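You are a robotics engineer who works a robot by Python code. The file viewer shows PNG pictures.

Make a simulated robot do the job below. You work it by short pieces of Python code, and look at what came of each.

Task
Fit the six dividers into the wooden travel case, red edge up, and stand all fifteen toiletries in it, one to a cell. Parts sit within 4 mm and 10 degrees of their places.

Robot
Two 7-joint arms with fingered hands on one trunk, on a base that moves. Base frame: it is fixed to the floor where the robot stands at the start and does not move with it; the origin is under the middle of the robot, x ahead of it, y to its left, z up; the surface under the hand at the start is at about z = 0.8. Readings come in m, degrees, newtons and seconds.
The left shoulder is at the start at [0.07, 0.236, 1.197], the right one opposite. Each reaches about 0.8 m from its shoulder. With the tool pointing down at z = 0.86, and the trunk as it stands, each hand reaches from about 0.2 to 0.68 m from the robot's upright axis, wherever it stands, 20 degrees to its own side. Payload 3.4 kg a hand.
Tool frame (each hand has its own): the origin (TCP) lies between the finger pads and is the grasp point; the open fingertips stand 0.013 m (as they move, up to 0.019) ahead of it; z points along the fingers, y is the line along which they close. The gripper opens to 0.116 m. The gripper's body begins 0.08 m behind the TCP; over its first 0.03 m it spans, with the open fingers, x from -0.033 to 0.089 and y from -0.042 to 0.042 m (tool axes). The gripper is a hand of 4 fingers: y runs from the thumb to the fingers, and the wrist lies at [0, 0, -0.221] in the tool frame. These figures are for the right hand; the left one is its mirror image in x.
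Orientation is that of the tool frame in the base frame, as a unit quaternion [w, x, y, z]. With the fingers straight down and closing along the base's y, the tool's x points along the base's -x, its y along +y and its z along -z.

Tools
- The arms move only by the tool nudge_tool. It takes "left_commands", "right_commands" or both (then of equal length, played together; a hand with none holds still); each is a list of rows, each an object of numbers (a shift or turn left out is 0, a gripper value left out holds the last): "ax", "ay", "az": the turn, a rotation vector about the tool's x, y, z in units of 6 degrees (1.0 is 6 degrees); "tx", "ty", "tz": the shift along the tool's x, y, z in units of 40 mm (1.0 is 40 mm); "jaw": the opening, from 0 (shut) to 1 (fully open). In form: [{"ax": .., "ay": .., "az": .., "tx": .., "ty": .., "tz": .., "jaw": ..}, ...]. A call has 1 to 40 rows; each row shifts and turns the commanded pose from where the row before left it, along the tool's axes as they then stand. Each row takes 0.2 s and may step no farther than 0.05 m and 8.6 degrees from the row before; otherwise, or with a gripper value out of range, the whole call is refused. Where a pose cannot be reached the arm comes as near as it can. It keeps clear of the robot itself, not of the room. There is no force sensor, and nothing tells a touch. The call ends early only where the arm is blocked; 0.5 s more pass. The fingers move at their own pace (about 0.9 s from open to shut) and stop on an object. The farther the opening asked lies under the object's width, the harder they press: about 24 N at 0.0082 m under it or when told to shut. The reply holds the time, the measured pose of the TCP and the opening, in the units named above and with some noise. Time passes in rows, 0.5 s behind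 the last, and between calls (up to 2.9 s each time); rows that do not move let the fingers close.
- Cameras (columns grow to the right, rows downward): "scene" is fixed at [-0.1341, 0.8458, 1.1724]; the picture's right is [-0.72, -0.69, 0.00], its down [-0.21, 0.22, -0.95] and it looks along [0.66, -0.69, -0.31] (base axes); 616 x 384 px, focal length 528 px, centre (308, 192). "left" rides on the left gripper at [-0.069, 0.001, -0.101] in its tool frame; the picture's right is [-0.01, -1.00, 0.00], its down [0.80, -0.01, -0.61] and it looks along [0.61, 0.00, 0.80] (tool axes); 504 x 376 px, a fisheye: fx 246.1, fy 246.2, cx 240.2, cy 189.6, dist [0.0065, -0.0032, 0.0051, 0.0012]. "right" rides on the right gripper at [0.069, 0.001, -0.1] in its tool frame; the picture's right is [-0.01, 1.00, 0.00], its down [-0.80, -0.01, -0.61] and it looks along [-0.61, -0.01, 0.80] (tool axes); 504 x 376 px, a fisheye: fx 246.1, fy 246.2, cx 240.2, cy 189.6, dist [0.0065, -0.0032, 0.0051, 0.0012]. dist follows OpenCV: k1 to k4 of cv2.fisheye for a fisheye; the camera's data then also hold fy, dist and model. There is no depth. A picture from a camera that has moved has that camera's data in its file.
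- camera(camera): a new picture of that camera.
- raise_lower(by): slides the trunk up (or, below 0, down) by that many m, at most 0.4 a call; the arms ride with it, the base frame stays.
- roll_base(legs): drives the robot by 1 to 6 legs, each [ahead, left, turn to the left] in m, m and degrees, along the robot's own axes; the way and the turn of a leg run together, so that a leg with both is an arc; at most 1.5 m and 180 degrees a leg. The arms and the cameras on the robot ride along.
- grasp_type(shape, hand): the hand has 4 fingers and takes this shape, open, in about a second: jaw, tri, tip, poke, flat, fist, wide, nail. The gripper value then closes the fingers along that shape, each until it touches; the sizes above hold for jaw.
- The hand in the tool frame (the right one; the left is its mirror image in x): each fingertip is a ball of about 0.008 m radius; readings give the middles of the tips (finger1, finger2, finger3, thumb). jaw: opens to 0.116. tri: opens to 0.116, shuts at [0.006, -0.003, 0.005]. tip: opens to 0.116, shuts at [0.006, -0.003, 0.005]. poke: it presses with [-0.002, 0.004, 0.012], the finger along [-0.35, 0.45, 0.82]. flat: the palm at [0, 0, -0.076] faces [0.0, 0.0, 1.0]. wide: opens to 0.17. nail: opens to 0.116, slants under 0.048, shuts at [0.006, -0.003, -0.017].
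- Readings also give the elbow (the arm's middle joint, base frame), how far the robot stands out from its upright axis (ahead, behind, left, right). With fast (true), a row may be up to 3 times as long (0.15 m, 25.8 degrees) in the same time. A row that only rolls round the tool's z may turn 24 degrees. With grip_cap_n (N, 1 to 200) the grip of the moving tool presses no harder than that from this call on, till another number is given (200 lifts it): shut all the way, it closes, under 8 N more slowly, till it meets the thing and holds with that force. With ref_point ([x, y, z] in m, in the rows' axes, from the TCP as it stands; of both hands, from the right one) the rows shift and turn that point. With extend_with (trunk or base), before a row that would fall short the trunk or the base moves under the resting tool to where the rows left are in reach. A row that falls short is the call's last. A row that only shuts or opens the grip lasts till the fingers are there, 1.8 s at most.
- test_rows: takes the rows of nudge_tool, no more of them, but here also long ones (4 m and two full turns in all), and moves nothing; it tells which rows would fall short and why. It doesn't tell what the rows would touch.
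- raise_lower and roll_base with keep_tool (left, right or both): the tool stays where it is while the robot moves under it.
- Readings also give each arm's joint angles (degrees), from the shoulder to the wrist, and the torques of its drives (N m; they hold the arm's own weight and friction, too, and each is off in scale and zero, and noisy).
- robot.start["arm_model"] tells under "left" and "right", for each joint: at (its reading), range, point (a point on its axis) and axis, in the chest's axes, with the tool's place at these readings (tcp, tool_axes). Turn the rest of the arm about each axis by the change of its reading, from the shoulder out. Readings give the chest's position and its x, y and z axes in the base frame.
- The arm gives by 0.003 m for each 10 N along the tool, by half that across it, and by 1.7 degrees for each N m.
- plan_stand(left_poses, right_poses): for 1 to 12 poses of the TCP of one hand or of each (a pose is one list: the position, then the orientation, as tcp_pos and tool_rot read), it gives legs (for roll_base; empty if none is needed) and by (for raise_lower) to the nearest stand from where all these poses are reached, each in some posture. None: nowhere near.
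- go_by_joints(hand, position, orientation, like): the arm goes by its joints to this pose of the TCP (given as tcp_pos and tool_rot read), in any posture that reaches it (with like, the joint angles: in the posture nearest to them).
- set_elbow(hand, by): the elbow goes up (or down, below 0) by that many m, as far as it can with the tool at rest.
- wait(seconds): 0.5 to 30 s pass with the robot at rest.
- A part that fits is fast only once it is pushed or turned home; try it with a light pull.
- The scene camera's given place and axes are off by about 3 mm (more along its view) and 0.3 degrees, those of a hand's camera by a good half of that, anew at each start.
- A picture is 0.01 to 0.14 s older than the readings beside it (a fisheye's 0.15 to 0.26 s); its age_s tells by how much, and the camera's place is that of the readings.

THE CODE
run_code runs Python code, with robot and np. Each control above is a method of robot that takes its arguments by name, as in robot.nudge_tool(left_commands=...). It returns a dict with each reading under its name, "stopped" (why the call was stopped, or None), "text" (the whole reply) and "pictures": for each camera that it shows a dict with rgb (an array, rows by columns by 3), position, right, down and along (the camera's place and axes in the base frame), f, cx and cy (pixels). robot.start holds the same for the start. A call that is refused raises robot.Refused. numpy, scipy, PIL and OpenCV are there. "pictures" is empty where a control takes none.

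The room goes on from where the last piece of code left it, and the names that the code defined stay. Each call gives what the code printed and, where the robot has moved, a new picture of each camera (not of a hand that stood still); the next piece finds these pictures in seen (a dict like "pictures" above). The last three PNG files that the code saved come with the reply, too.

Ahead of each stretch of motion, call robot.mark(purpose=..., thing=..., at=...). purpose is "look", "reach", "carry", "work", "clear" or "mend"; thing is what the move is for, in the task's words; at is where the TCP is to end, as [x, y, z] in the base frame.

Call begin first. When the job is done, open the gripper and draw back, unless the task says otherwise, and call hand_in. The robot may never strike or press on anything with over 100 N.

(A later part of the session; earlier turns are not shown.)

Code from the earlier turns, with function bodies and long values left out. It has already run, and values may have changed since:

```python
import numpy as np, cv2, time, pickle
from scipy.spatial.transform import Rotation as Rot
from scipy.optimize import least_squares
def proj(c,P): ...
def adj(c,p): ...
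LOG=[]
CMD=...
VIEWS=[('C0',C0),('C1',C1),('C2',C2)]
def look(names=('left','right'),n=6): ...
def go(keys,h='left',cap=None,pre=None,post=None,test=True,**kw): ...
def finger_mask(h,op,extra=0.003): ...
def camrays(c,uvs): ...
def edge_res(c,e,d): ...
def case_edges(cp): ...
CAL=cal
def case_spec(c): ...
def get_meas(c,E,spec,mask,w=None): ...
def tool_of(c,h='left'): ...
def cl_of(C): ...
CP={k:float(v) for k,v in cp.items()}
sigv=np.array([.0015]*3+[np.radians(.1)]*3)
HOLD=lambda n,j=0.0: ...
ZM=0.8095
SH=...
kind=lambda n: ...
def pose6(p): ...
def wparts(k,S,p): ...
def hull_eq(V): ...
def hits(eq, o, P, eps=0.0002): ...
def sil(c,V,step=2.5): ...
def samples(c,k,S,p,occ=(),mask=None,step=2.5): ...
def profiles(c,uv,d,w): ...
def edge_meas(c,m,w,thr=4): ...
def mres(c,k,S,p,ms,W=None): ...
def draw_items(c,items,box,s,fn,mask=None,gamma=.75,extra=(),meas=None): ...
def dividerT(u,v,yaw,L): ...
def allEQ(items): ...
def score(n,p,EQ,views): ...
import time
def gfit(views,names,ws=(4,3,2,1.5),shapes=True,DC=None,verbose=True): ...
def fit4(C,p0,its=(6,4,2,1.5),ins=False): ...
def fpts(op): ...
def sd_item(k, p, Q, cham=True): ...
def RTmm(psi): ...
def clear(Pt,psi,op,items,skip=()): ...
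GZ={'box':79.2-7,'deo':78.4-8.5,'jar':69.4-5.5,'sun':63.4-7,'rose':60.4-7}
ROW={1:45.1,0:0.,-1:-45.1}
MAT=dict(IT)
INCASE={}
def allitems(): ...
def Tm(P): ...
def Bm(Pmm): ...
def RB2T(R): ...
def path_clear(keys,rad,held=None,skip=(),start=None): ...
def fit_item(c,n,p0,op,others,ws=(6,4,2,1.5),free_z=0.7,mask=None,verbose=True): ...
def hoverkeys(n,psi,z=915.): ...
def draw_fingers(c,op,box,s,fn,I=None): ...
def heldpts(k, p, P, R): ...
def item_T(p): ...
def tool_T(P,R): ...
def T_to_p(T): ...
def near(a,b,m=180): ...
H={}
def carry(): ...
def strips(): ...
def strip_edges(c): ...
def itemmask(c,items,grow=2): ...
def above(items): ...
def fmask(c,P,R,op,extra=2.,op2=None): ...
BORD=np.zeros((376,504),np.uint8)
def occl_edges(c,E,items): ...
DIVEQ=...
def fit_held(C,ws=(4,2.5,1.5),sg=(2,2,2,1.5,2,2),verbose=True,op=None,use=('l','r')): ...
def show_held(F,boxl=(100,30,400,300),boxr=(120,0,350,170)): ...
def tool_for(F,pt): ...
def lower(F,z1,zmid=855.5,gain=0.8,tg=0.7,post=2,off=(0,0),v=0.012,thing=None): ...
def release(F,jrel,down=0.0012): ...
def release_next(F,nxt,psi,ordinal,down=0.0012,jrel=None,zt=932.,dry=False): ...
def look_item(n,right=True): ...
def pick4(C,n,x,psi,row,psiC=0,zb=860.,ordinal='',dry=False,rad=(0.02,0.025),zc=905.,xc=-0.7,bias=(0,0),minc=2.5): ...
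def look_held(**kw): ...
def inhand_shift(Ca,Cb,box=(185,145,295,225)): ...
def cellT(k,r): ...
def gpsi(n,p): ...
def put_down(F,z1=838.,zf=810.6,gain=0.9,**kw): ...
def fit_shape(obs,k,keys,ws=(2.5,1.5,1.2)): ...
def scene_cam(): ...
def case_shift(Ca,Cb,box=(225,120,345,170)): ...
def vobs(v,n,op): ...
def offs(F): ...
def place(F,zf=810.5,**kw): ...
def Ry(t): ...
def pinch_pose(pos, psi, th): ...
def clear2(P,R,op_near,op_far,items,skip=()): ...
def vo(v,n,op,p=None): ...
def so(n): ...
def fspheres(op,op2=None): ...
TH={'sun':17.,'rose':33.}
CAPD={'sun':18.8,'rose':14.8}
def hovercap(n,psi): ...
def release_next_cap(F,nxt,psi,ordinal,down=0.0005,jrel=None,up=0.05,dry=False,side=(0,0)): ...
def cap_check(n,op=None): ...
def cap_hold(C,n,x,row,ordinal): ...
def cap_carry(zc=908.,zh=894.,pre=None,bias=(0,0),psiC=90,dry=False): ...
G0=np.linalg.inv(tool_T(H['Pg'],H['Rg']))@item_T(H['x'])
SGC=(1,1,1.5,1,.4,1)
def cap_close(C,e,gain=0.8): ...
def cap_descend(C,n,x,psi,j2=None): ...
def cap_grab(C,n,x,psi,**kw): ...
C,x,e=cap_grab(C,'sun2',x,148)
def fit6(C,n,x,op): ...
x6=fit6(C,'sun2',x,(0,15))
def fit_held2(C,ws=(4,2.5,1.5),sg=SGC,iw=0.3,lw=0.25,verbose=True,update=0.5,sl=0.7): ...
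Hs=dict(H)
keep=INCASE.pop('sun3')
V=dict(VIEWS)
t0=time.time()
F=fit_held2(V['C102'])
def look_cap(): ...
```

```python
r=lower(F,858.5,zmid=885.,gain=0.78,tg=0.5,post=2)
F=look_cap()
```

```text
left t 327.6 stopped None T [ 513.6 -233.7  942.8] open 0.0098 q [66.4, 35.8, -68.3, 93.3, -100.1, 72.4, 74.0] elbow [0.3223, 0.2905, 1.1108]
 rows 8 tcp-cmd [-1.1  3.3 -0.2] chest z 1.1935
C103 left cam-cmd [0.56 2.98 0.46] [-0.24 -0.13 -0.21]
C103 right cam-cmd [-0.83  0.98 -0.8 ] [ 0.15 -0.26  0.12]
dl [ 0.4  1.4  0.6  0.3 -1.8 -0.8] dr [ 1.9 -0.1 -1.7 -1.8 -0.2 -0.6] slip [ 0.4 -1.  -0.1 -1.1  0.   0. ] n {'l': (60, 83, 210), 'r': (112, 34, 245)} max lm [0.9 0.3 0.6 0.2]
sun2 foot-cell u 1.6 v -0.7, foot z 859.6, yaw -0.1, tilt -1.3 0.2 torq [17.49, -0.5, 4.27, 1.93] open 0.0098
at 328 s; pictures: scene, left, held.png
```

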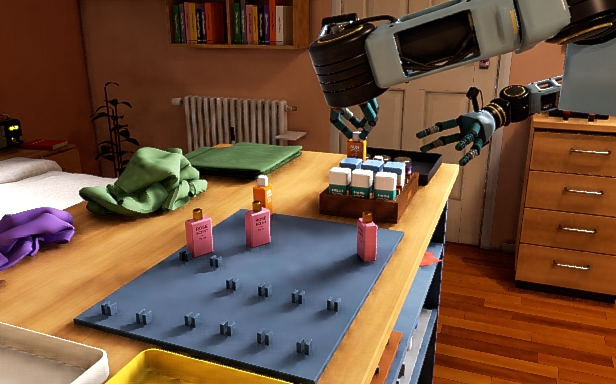

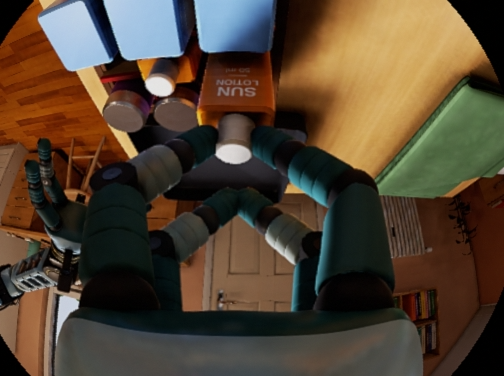

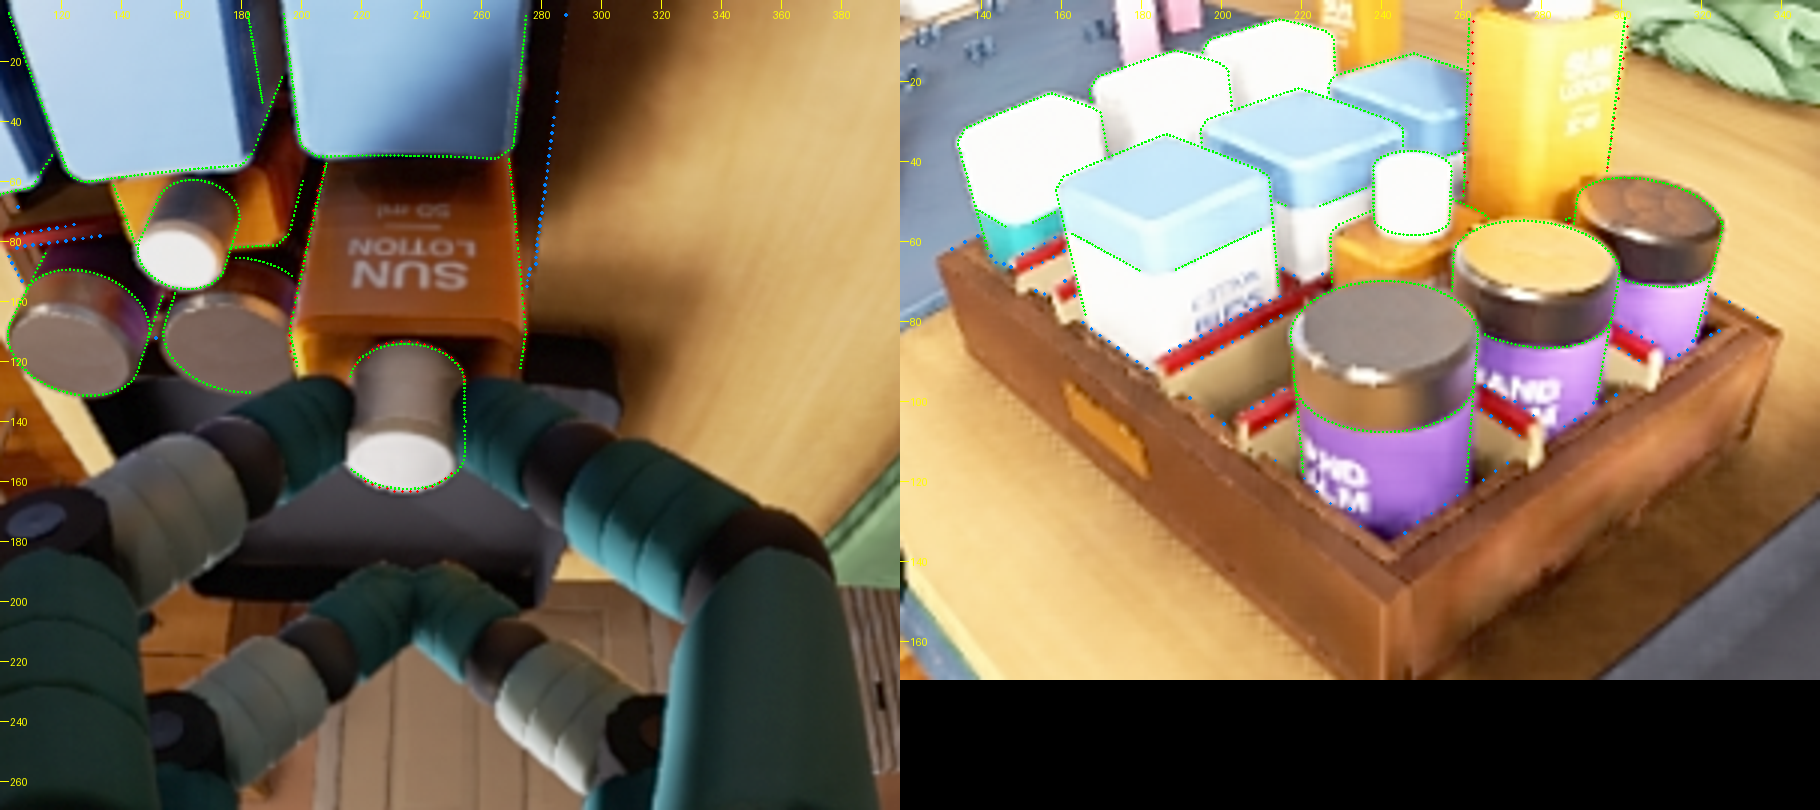

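```python
V=dict(VIEWS); Fh=fit_held2(V['C102'],ws=(2.5,1.5),update=0,verbose=False); H['G0']=Fh['G']
SGT=(.4,.4,.8,.25,.2,.5)
def look_cap(sg=SGT):
    C=look(('left','right')); F=fit_held2(C,sg=sg,ws=(4,2)); show_held(F,boxl=(100,0,400,270)); return F
F=fit_held2(V['C103'],sg=SGT,ws=(3,1.5),update=0)
r=lower(F,840.,zmid=856.,gain=0.8,tg=0.3,post=2,v=0.006)
F=look_cap()
```

```text
dl [ 0.5  1.3  0.8  0.3 -2.5 -0.8] dr [ 2.  -0.1 -1.5 -1.6 -0.5 -1. ] slip [ 0.  -0.3 -0.2 -0.1  0.   0. ] n {'l': (59, 83, 208), 'r': (112, 35, 244)} max lm [0.5 0.2 0.5 0.2]
sun2 foot-cell u 1.7 v 0.1, foot z 859.5, yaw -0.2, tilt -0.5 0.1 torq [17.49, -0.5, 4.27, 1.93] open 0.0098
left t 329.7 stopped None T [ 512.7 -234.7  924.5] open 0.0104 q [64.9, 35.5, -69.3, 92.6, -101.6, 70.8, 73.7] elbow [0.3232, 0.293, 1.1025]
 rows 7 tcp-cmd [-1.5  0.9 -0.3] chest z 1.1935
C104 left cam-cmd [-0.4  -1.05  1.88] [ 0.27 -0.23  0.01]
C104 right cam-cmd [-0.91  1.02 -0.79] [ 0.16 -0.27  0.12]
dl [ 0.8 -2.3  0.3  0.1 -0.6 -1.1] dr [ 2.1 -0.2 -1.7 -2.  -0.4 -0.3] slip [-0.  -0.3 -0.1 -0.1  0.   0.1] n {'l': (62, 64, 225), 'r': (113, 27, 244)} max lm [0.4 0.5 0.5 0.3]
sun2 foot-cell u 0.8 v 0.3, foot z 839.8, yaw -0.0, tilt -0.0 -0.1 torq [18.12, 0.31, 4.35, 2.22] open 0.0104
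at 330 s; pictures: scene, left, held.png
```

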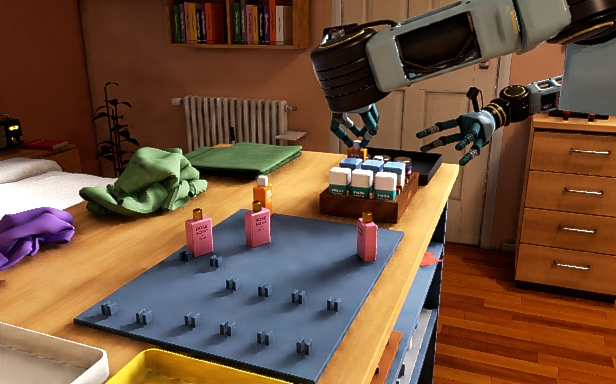

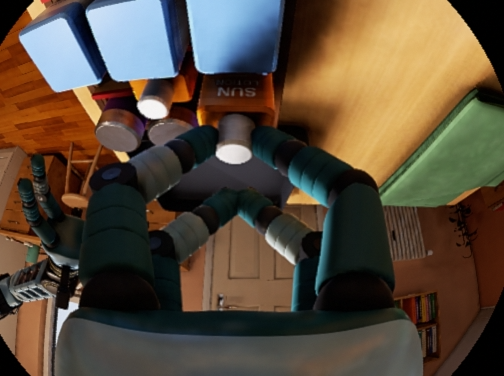

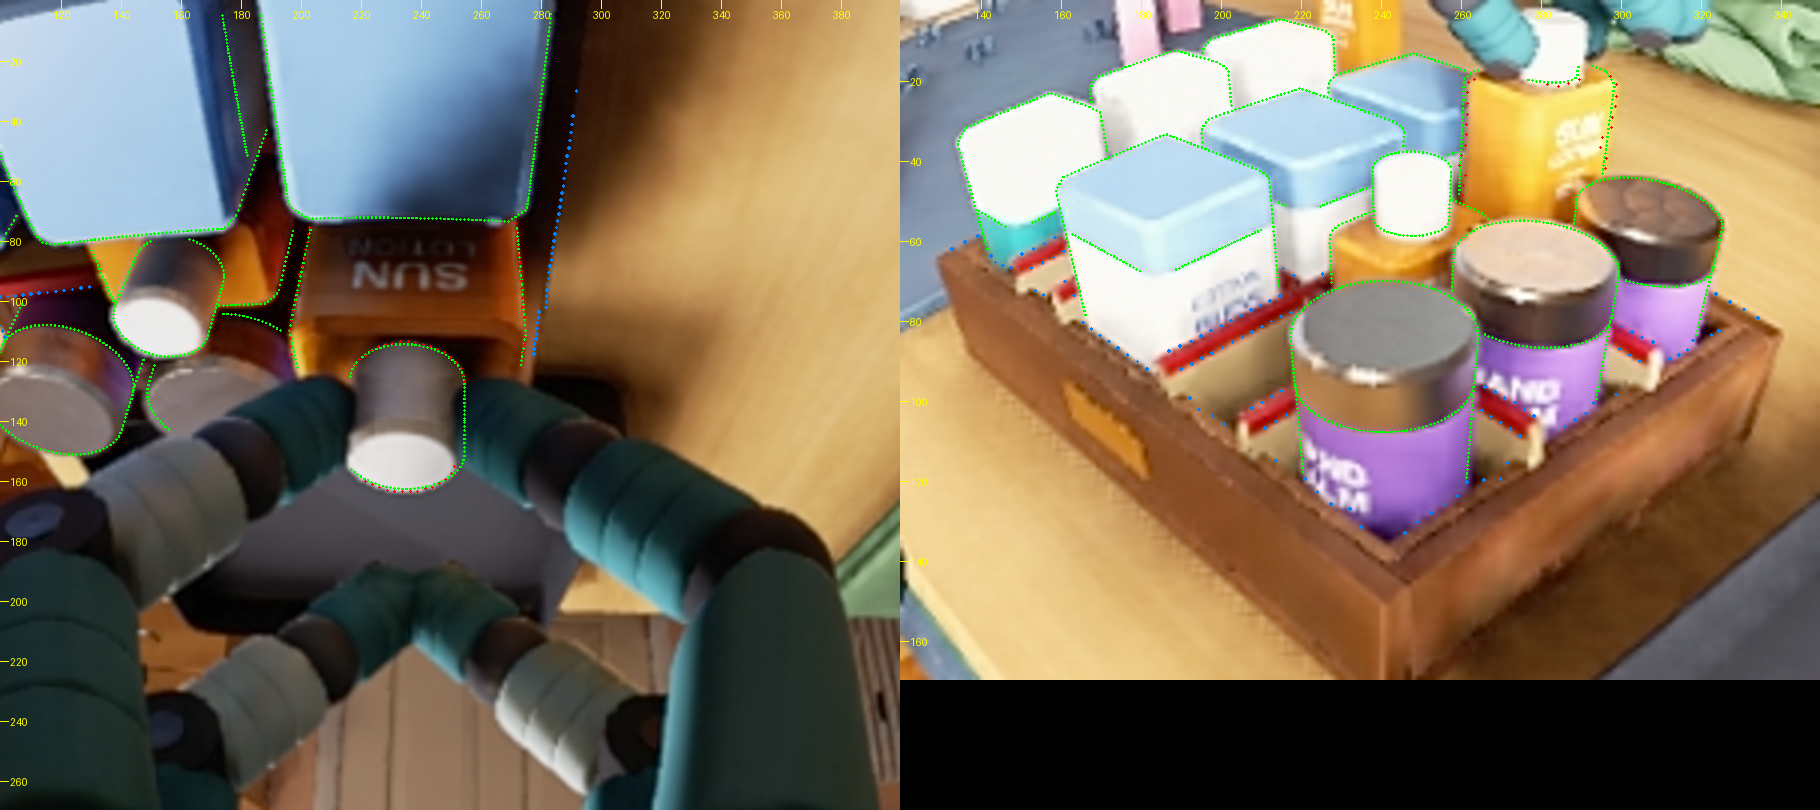

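```python
r=lower(F,810.5,zmid=832.,gain=0.5,tg=0.3,post=2,off=(0.8,0))
F=look_cap()
```

```text
left t 332.0 stopped None T [ 510.9 -234.4  896.4] open 0.0104 q [62.3, 35.2, -70.6, 91.5, -103.3, 67.8, 72.6] elbow [0.317, 0.2889, 1.0902]
 rows 8 tcp-cmd [-3.6  1.6  1.2] chest z 1.1935
C105 left cam-cmd [-3.13  1.27  2.63] [ 0.09 -0.07 -0.07]
C105 right cam-cmd [-0.91  1.03 -0.79] [ 0.16 -0.27  0.12]
dl [ 1.  -0.9  1.3  0.9  1.2  0.2] dr [ 2.1 -0.2 -1.8 -2.2 -0.2 -0.1] slip [-0.1 -0.2  0.2 -0.  -0.   0. ] n {'l': (80, 19, 232), 'r': (112, 8, 239)} max lm [0.3 0.8 0.6 0.3]
sun2 foot-cell u -1.1 v 1.0, foot z 811.9, yaw -0.1, tilt 0.2 -0.2 torq [17.9, -0.09, 4.29, 2.34] open 0.0104
at 332 s; pictures: scene, left, held.png
```

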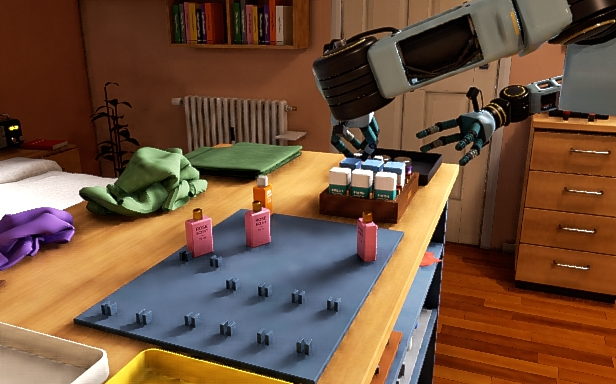

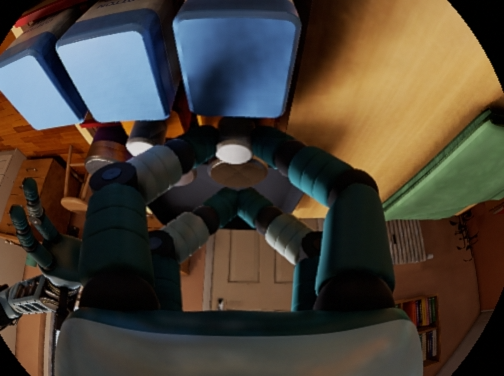

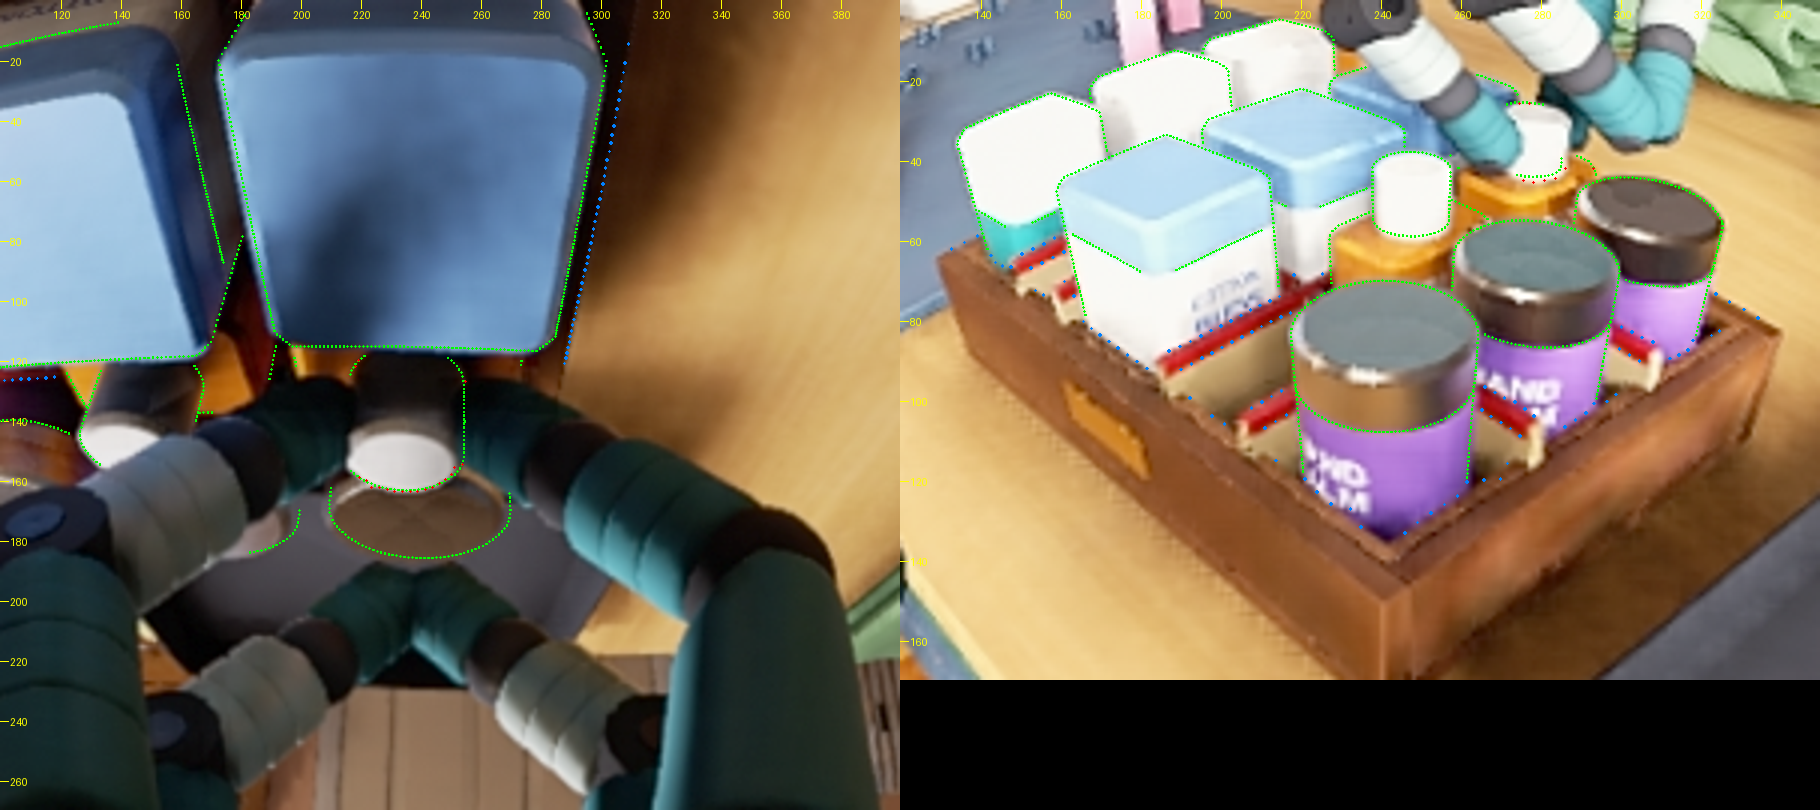

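```python
TH['sun']=20.
r=release_next_cap(F,'sun1',180.5,'third',down=0.0013,jrel=24/116,up=0.04)
if r: C,x=look_item('sun1')
```

```text
path (np.float64(5.4), 'sun3', array([ 512., -235.,  896.])) (np.float64(1.2), 'sun2', array([ 512., -235.,  896.]))
left t 333.6 stopped None T [ 512.3 -234.9  895.6] open 0.0234 q [62.2, 35.0, -70.7, 91.0, -103.4, 67.7, 72.4] elbow [0.3182, 0.2894, 1.0926]
 rows 2 tcp-cmd [-0.2  0.5  0.6] chest z 1.1935
left t 337.9 stopped None T [645.5 -10.2 916.5] open 0.0313 q [61.9, 53.6, -65.2, 93.4, -123.2, 82.1, 149.5] elbow [0.2688, 0.3589, 1.1229]
 rows 20 tcp-cmd [-2.9 -0.4 -1.6] chest z 1.1981
C106 left cam-cmd [-1.79  1.14 -0.82] [0.13 0.2  0.32]
C106 right cam-cmd [-0.77  1.33 -0.72] [ 0.12 -0.26  0.12]
sun1 fit [628.7 -10.   90.6  -1.6] was [631.3 -10.5  90.5] n 134 med 0.48
at 338 s; pictures: scene, left, item.png
```

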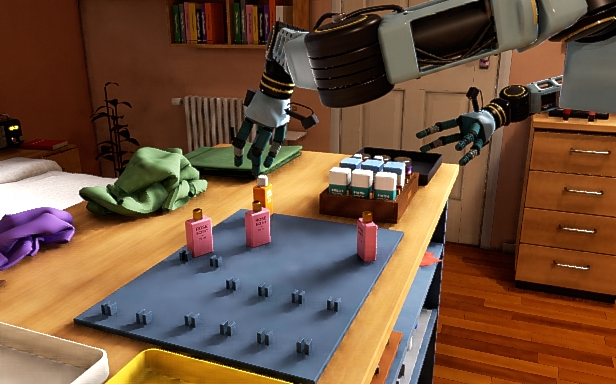

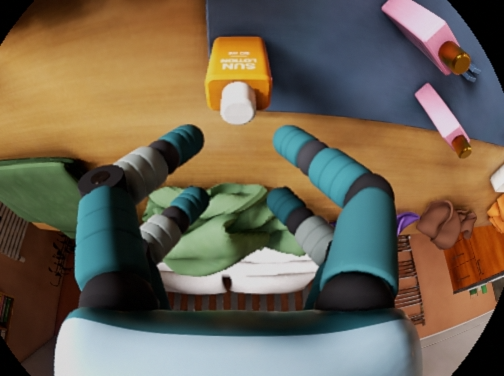

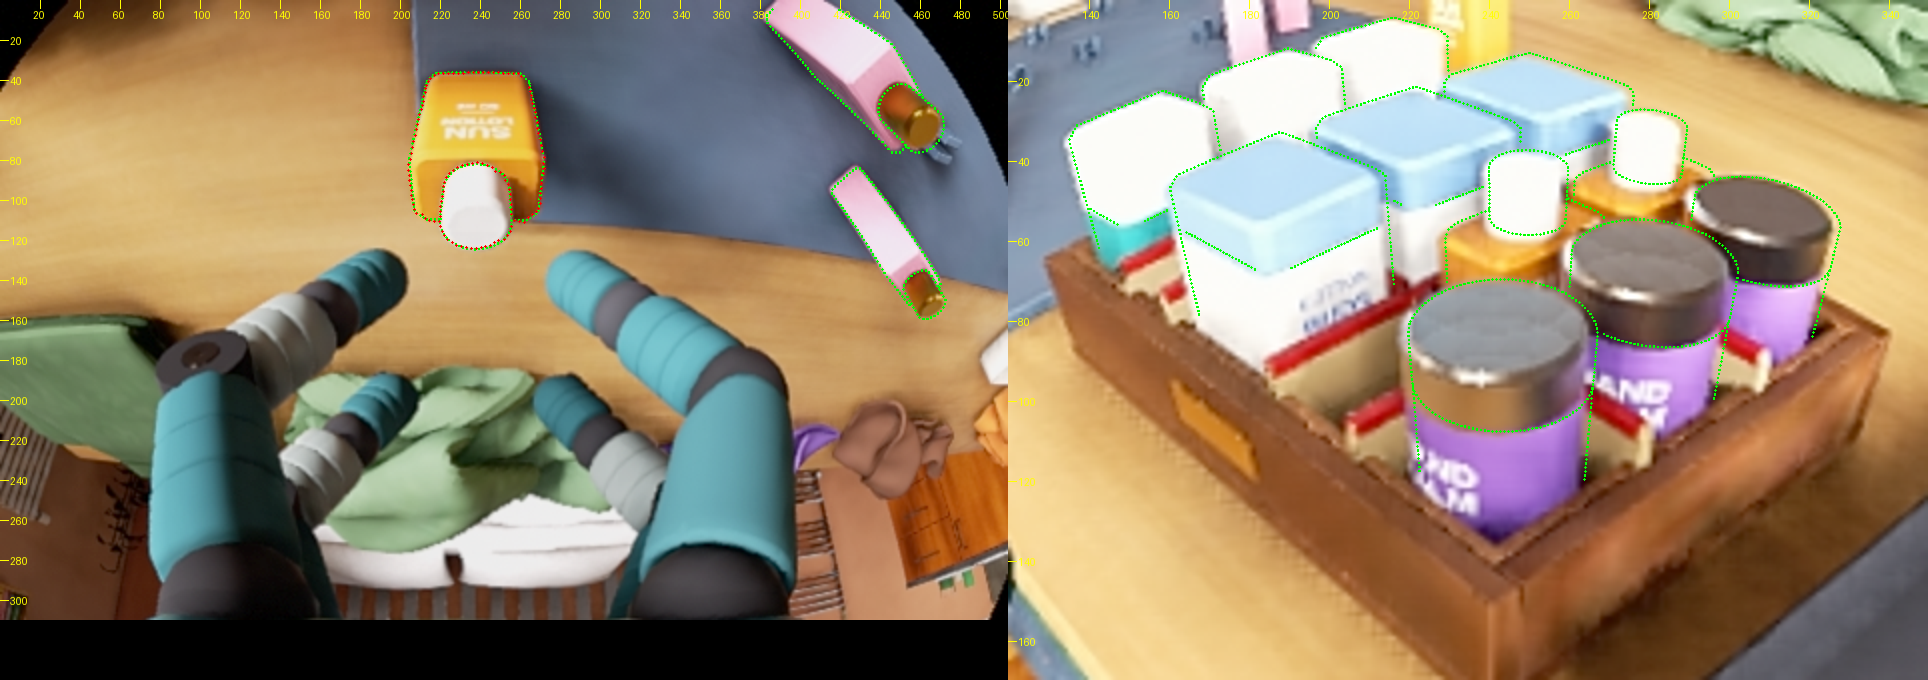

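```python
C,x,e=cap_grab(C,'sun1',x,180)
x6=fit6(C,'sun1',x,(0,15))
```

```text
descent (np.float64(75.5), 'rose2', array([646.,  -9., 892.])) 180.58233594974703
left t 339.3 stopped None T [646.5  -9.5 892.3] open 0.0313 q [59.2, 53.5, -66.1, 92.6, -125.3, 78.3, 149.8] elbow [0.2647, 0.3558, 1.1133]
 rows 7 tcp-cmd [ 0.8 -0.2  0.2] chest z 1.1981
C107 left cam-cmd [0.97 1.29 1.04] [-0.16 -0.36 -0.17]
sun1 fit [629.5 -10.3  91.2  -0.9] was [628.7 -10.   90.6] n 150 med 0.4
cap - pinch (x,y,down) mm [-0.2  1.7  0.6]
left t 341.4 stopped None T [645.9 -11.6 891. ] open 0.0099 q [59.2, 53.1, -66.1, 92.4, -125.3, 78.3, 149.8] elbow [0.2672, 0.3575, 1.1134]
 rows 4 tcp-cmd [-0.6 -2.2 -1.6] chest z 1.1981
[[-0.0187, 0.0149, 0.0033], [0.0189, 0.0055, 0.0036], [0.0198, -0.005, 0.0043], [-0.0191, -0.0127, 0.0039]]
C108 left cam-cmd [ 2.17 -0.69 -1.74] [-0.01  0.08  0.01]
sun1 fit [631.  -11.1  91.9  -3.1] was [628.7 -10.   90.6] n 106 med 0.37
cap - pinch (x,y,down) mm [-0.6  0.4  0.6]
6dof [631.  -10.6  92.2  -2.8   0.7  -0.2]
at 341 s; pictures: scene, left, a.png
```

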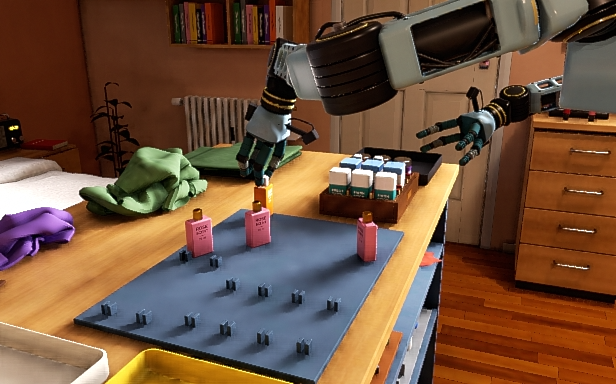

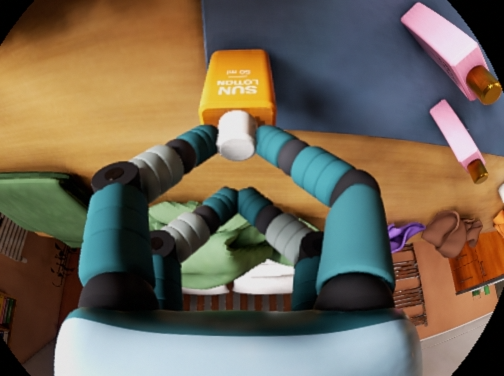

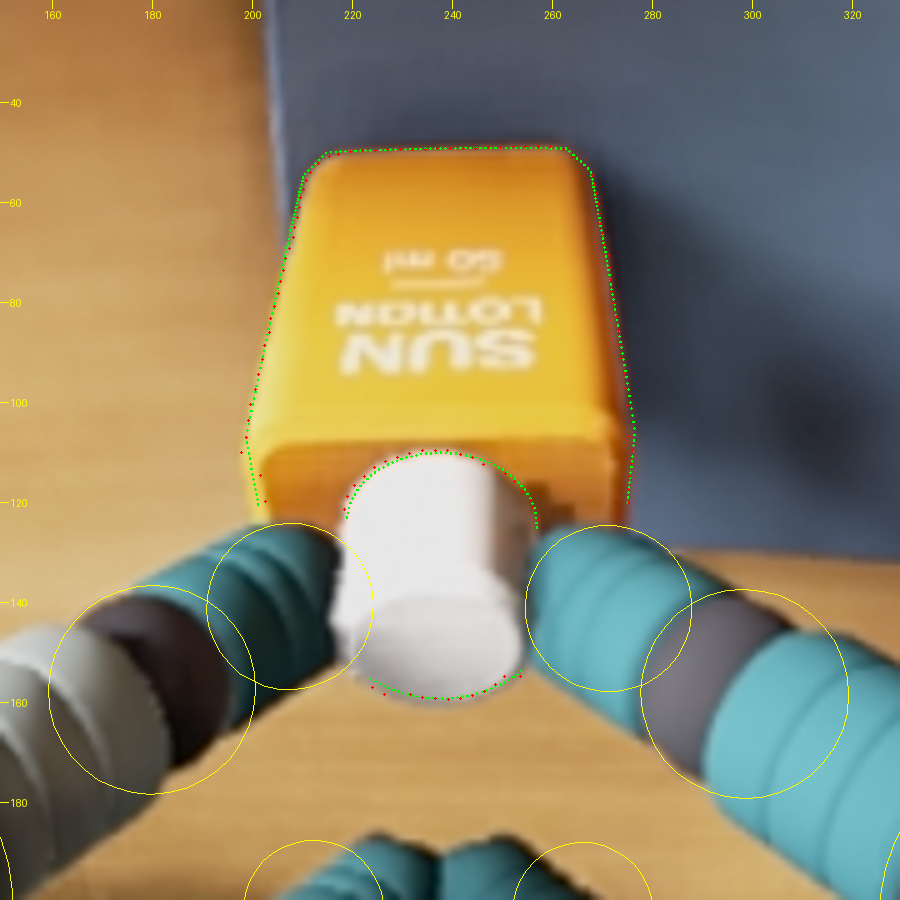

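```python
cap_hold(C,'sun1',x6,-1,'third'); H['G0']=H['G']
r=cap_carry(bias=(-1.0,0),zh=895)
F=look_cap(sg=SGC); H['G0']=F['G']
```

```text
carry (np.float64(13.7), 'box2', array([ 421., -240.,  979.]))
left t 345.8 stopped None T [ 417.7 -242.2  978.8] open 0.0099 q [69.1, 32.6, -69.1, 109.6, -104.0, 84.0, 93.3] elbow [0.3342, 0.2797, 1.1167]
 rows 21 tcp-cmd [-3.4 -1.9 -0.3] chest z 1.1983
C109 left cam-cmd [-2.32 -2.61 -0.71] [-0.03  0.15  0.1 ]
C109 right cam-cmd [-0.98  0.82 -0.79] [ 0.15 -0.27  0.12]
dl [ 1.4  1.  -1.4 -0.8  0.4  0.6] dr [ 2.1 -0.2 -1.9 -2.4 -0.4  0.3] slip [ 0.3 -0.4 -0.2  0.  -0.2 -0.1] n {'l': (32, 110, 198), 'r': (111, 57, 225)} max lm [0.6 0.7 0.2 0.1]
sun1 foot-cell u -1.5 v -2.5, foot z 895.7, yaw 0.0, tilt -0.1 -0.1 torq [15.87, -0.14, 4.16, 1.9] open 0.0099
at 346 s; pictures: scene, left, held.png
```

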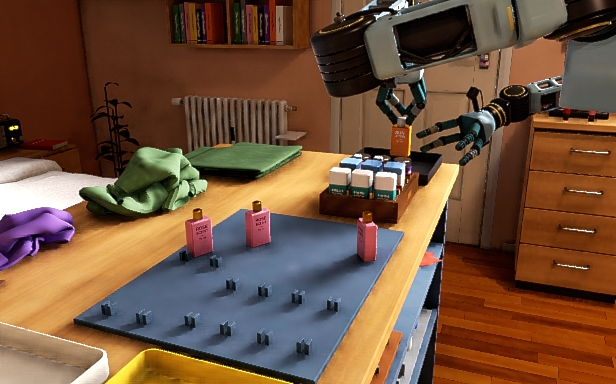

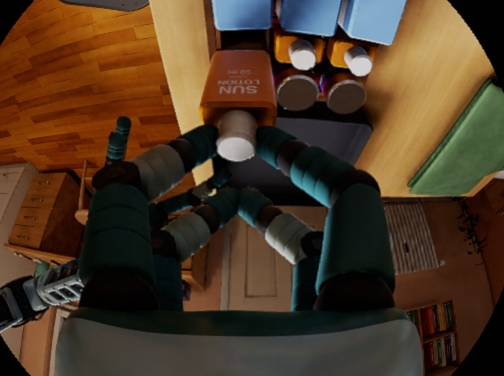

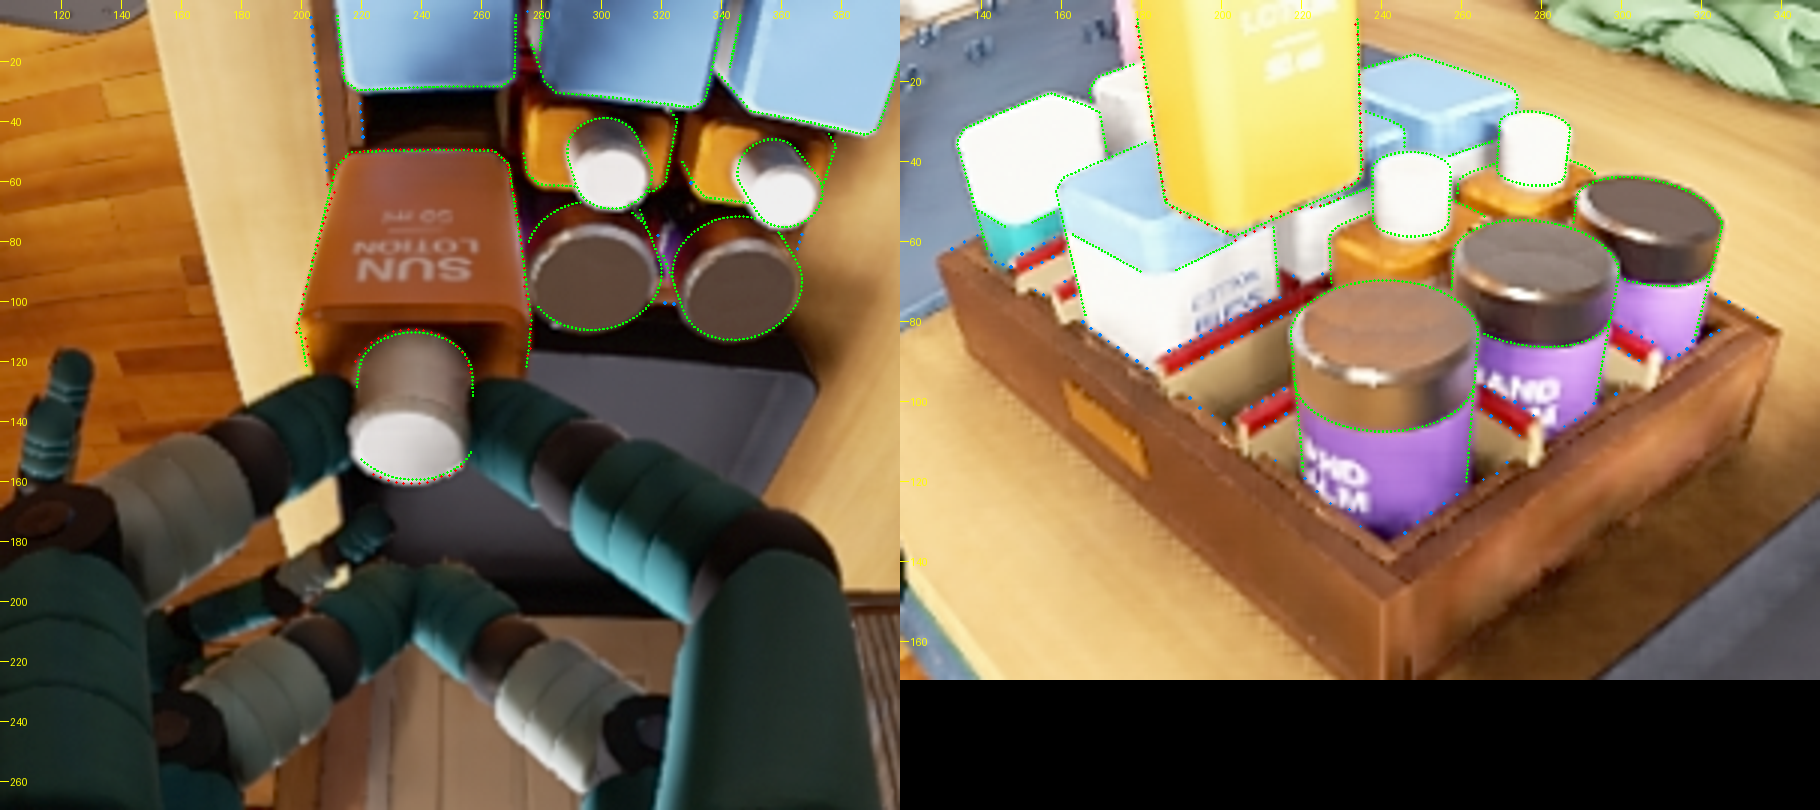

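```python
def cap_place(F,off=(0,0),zf=810.3):
    r=lower(F,858.5,zmid=885.,gain=0.8,tg=0.5,post=2); F=look_cap()
    if offs(F)>2.2:
        r=lower(F,857.5,zmid=857.5,gain=0.8,tg=0.5,post=2); F=look_cap()
        if offs(F)>2.2: return F,False
    r=lower(F,840.,zmid=min(856.,F['p'][3]+ZM*1e3-.3),gain=0.8,tg=0.3,post=2,v=0.006); F=look_cap()
    return F,abs(F['p'][3]+ZM*1e3-840)<2.5 and np.abs(F['x'][12:15]).max()<1.0
F,ok=cap_place(F); print(ok)
```

```text
left t 347.6 stopped None T [ 420.  -240.8  943.1] open 0.0099 q [65.6, 33.2, -71.5, 108.6, -107.6, 80.3, 91.8] elbow [0.3268, 0.2822, 1.1032]
 rows 9 tcp-cmd [-1.4 -0.4  0.2] chest z 1.1983
C110 left cam-cmd [-0.02 -0.79  0.2 ] [ 0.12  0.03 -0.11]
C110 right cam-cmd [-0.98  0.84 -0.79] [ 0.16 -0.27  0.12]
dl [ 0.4  1.1 -0.8 -0.7  1.8 -1.1] dr [ 2.1 -0.3 -2.2 -3.4 -0.4  0.7] slip [-0.1  0.   0.1 -0.   0.  -0. ] n {'l': (31, 78, 247), 'r': (92, 65, 211)} max lm [0.7 0.4 0.9 0.2]
sun1 foot-cell u 0.2 v -1.2, foot z 860.2, yaw -0.0, tilt 0.0 0.0 torq [15.66, -0.07, 4.09, 2.05] open 0.0099
left t 349.2 stopped None T [ 419.6 -239.5  923.2] open 0.0099 q [63.7, 33.5, -72.8, 108.5, -109.7, 78.2, 91.4] elbow [0.3232, 0.2827, 1.0991]
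 rows 7 tcp-cmd [-2.2  0.7 -1. ] chest z 1.1983
C111 left cam-cmd [-3.1   1.54 -0.37] [-0.14 -0.08  0.03]
C111 right cam-cmd [-0.98  0.84 -0.78] [ 0.16 -0.27  0.12]
dl [  1.1   2.9  -0.4  -0.3   3.3 -12.7] dr [ 1.9 -0.2 -2.6 -3.9  0.3  0.1] slip [-0.  -0.3 -0.4 -0.1 -0.   0. ] n {'l': (10, 67, 259), 'r': (83, 48, 189)} max lm [0.7 0.7 0.5 0.1]
sun1 foot-cell u -2.2 v -0.5, foot z 841.8, yaw 0.6, tilt -0.2 0.4 torq [15.16, -0.22, 3.89, 2.5] open 0.0099
True
at 349 s; pictures: scene, left, held.png
```

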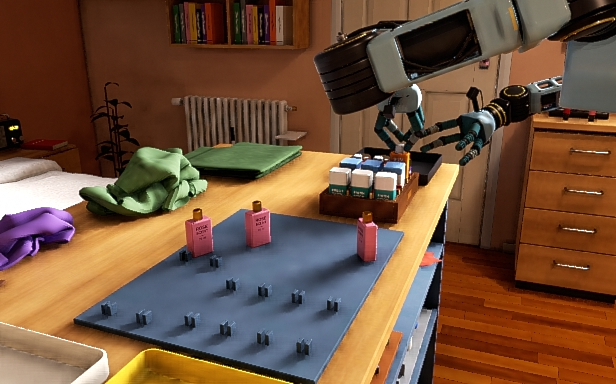

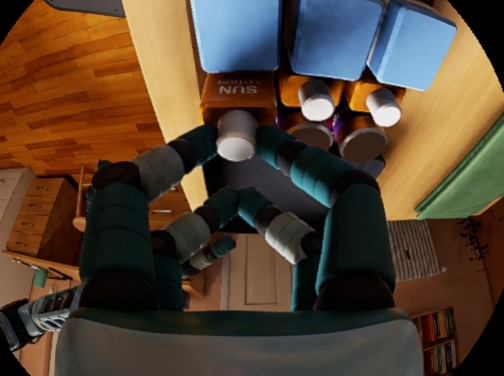

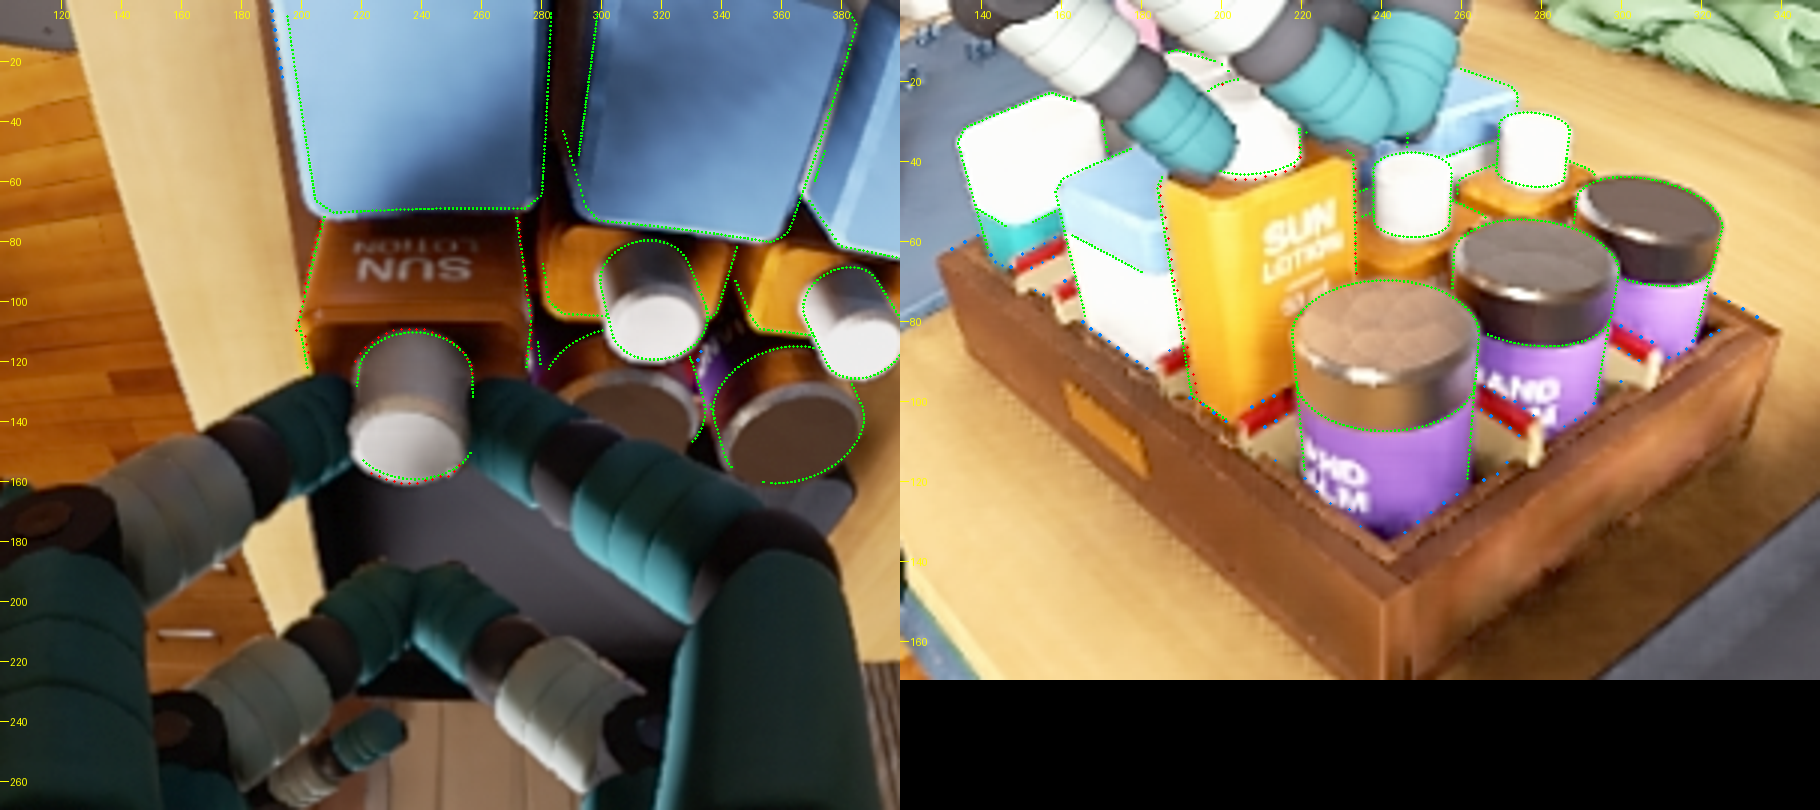

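```python
r=lower(F,810.3,zmid=840.8,gain=0.9,tg=0.3,post=2,v=0.010)
F=look_cap()
```

```text
left t 350.8 stopped None T [ 420.6 -238.7  890.1] open 0.0099 q [60.9, 33.3, -74.7, 106.1, -112.2, 74.8, 89.1] elbow [0.3187, 0.2849, 1.0858]
 rows 8 tcp-cmd [-1.3  0.8 -4.9] chest z 1.1984
C112 left cam-cmd [-0.79 -0.14 -2.13] [ 0.13 -0.26 -0.6 ]
C112 right cam-cmd [-1.25  0.85 -0.67] [ 0.15 -0.3   0.12]
dl [ 0.6 -0.5  0.6 -0.3  1.  -0.2] dr [ 2.2 -0.3 -1.6 -2.6 -0.3  0.2] slip [-0.3  0.   0.5  0.   0.   0. ] n {'l': (4, 16, 286), 'r': (87, 13, 137)} max lm [0.5 0.3 0.5 0.4]
sun1 foot-cell u -0.1 v 0.1, foot z 808.4, yaw -0.5, tilt 0.1 0.0 torq [12.97, -0.1, 2.91, 1.6] open 0.0099
at 351 s; pictures: scene, left, held.png
```

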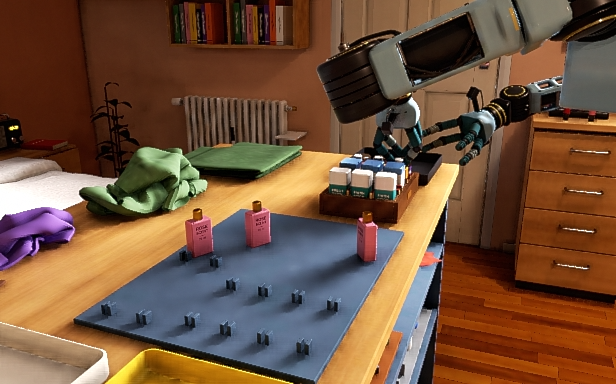

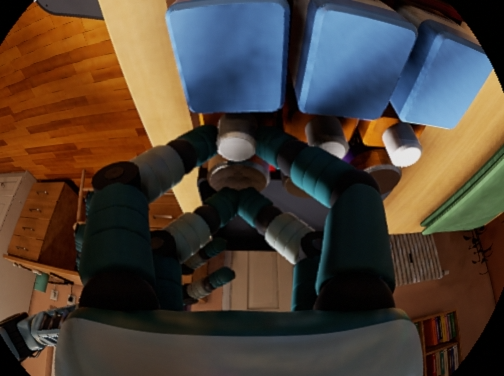

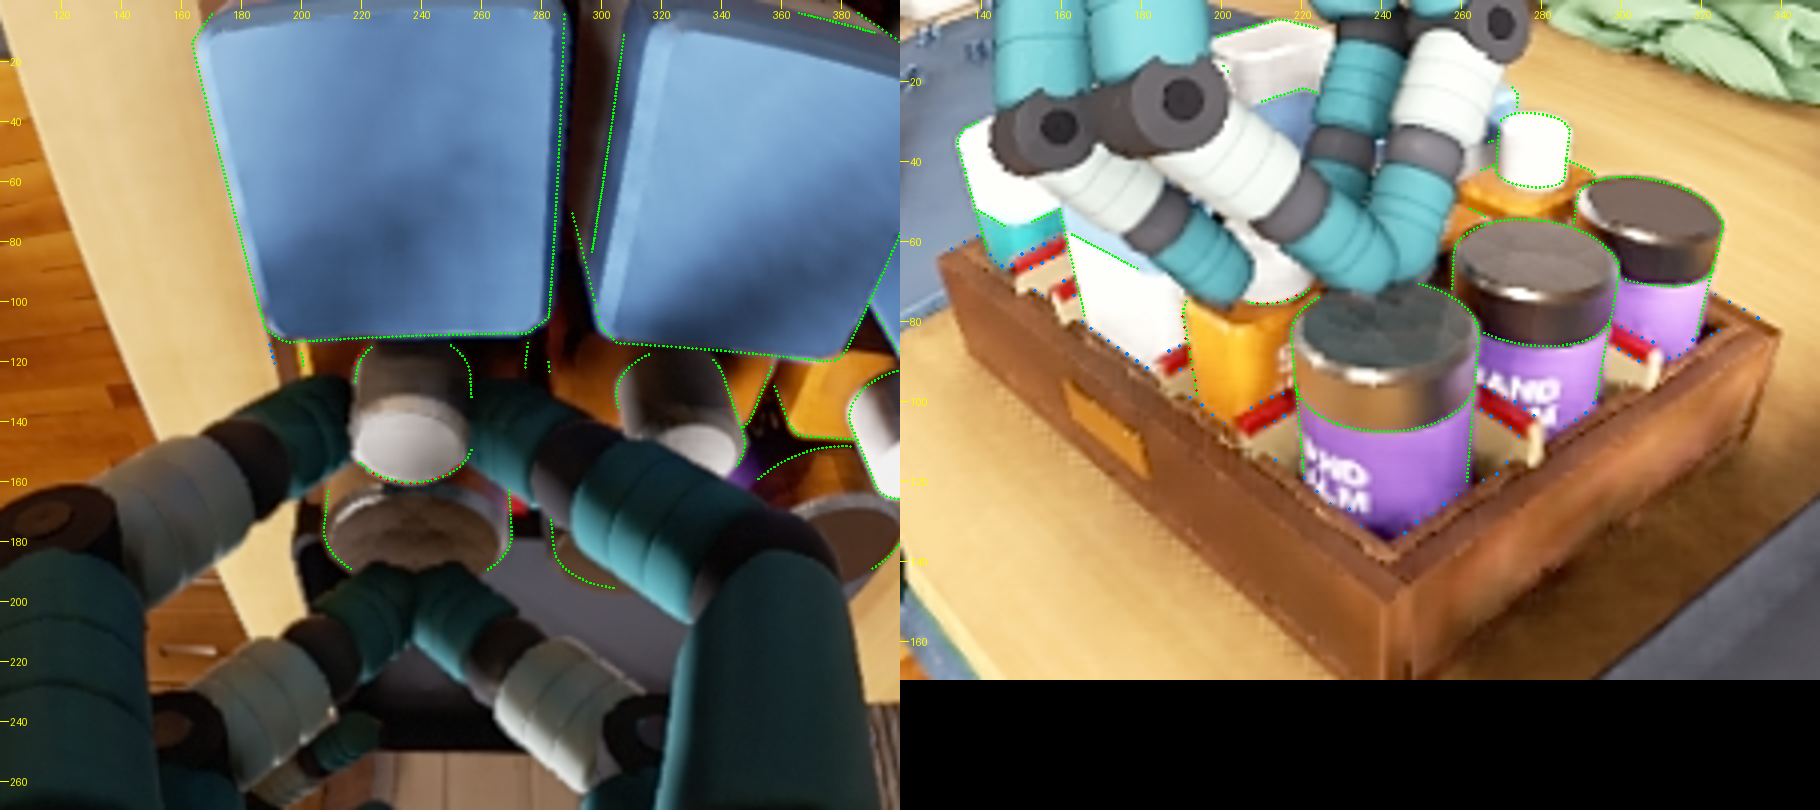

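```python
MAT['rose2']=[578.8,113.0,62.0]; MAT['rose3']=[648.6,180.3,63.8]; MAT['rose1']=[397.2,94.0,126.5]
r=release_next_cap(F,'rose2',152,'first',down=-0.0012,jrel=23.5/116,up=0.04)
if r: C,x=look_item('rose2')
```

```text
path (np.float64(-1.6), 'sun3', array([ 422., -240.,  892.])) (np.float64(-1.6), 'sun3', array([ 422., -240.,  892.]))
left t 352.1 stopped None T [ 421.1 -237.9  892.7] open 0.0237 q [61.0, 33.4, -74.6, 106.1, -112.1, 74.9, 89.0] elbow [0.3159, 0.2802, 1.0911]
 rows 2 tcp-cmd [-0.8  2.  -0.6] chest z 1.1983
left t 356.1 stopped None T [591.9 108.  916. ] open 0.0281 q [46.1, 94.1, -65.4, 117.3, -112.1, 40.9, 117.8] elbow [0.1149, 0.4292, 1.201]
 rows 17 tcp-cmd [ 0.3  1.3 -1.7] chest z 1.1975
C113 left cam-cmd [ 2.55  2.18 -0.6 ] [-0.01 -0.08 -0.01]
C113 right cam-cmd [0.1  1.1  0.56] [ 0.14 -0.22  0.15]
rose2 fit [579.4 112.6  62.1  -0.4] was [578.8 113.   62. ] n 145 med 0.23
at 356 s; pictures: scene, left, item.png
```

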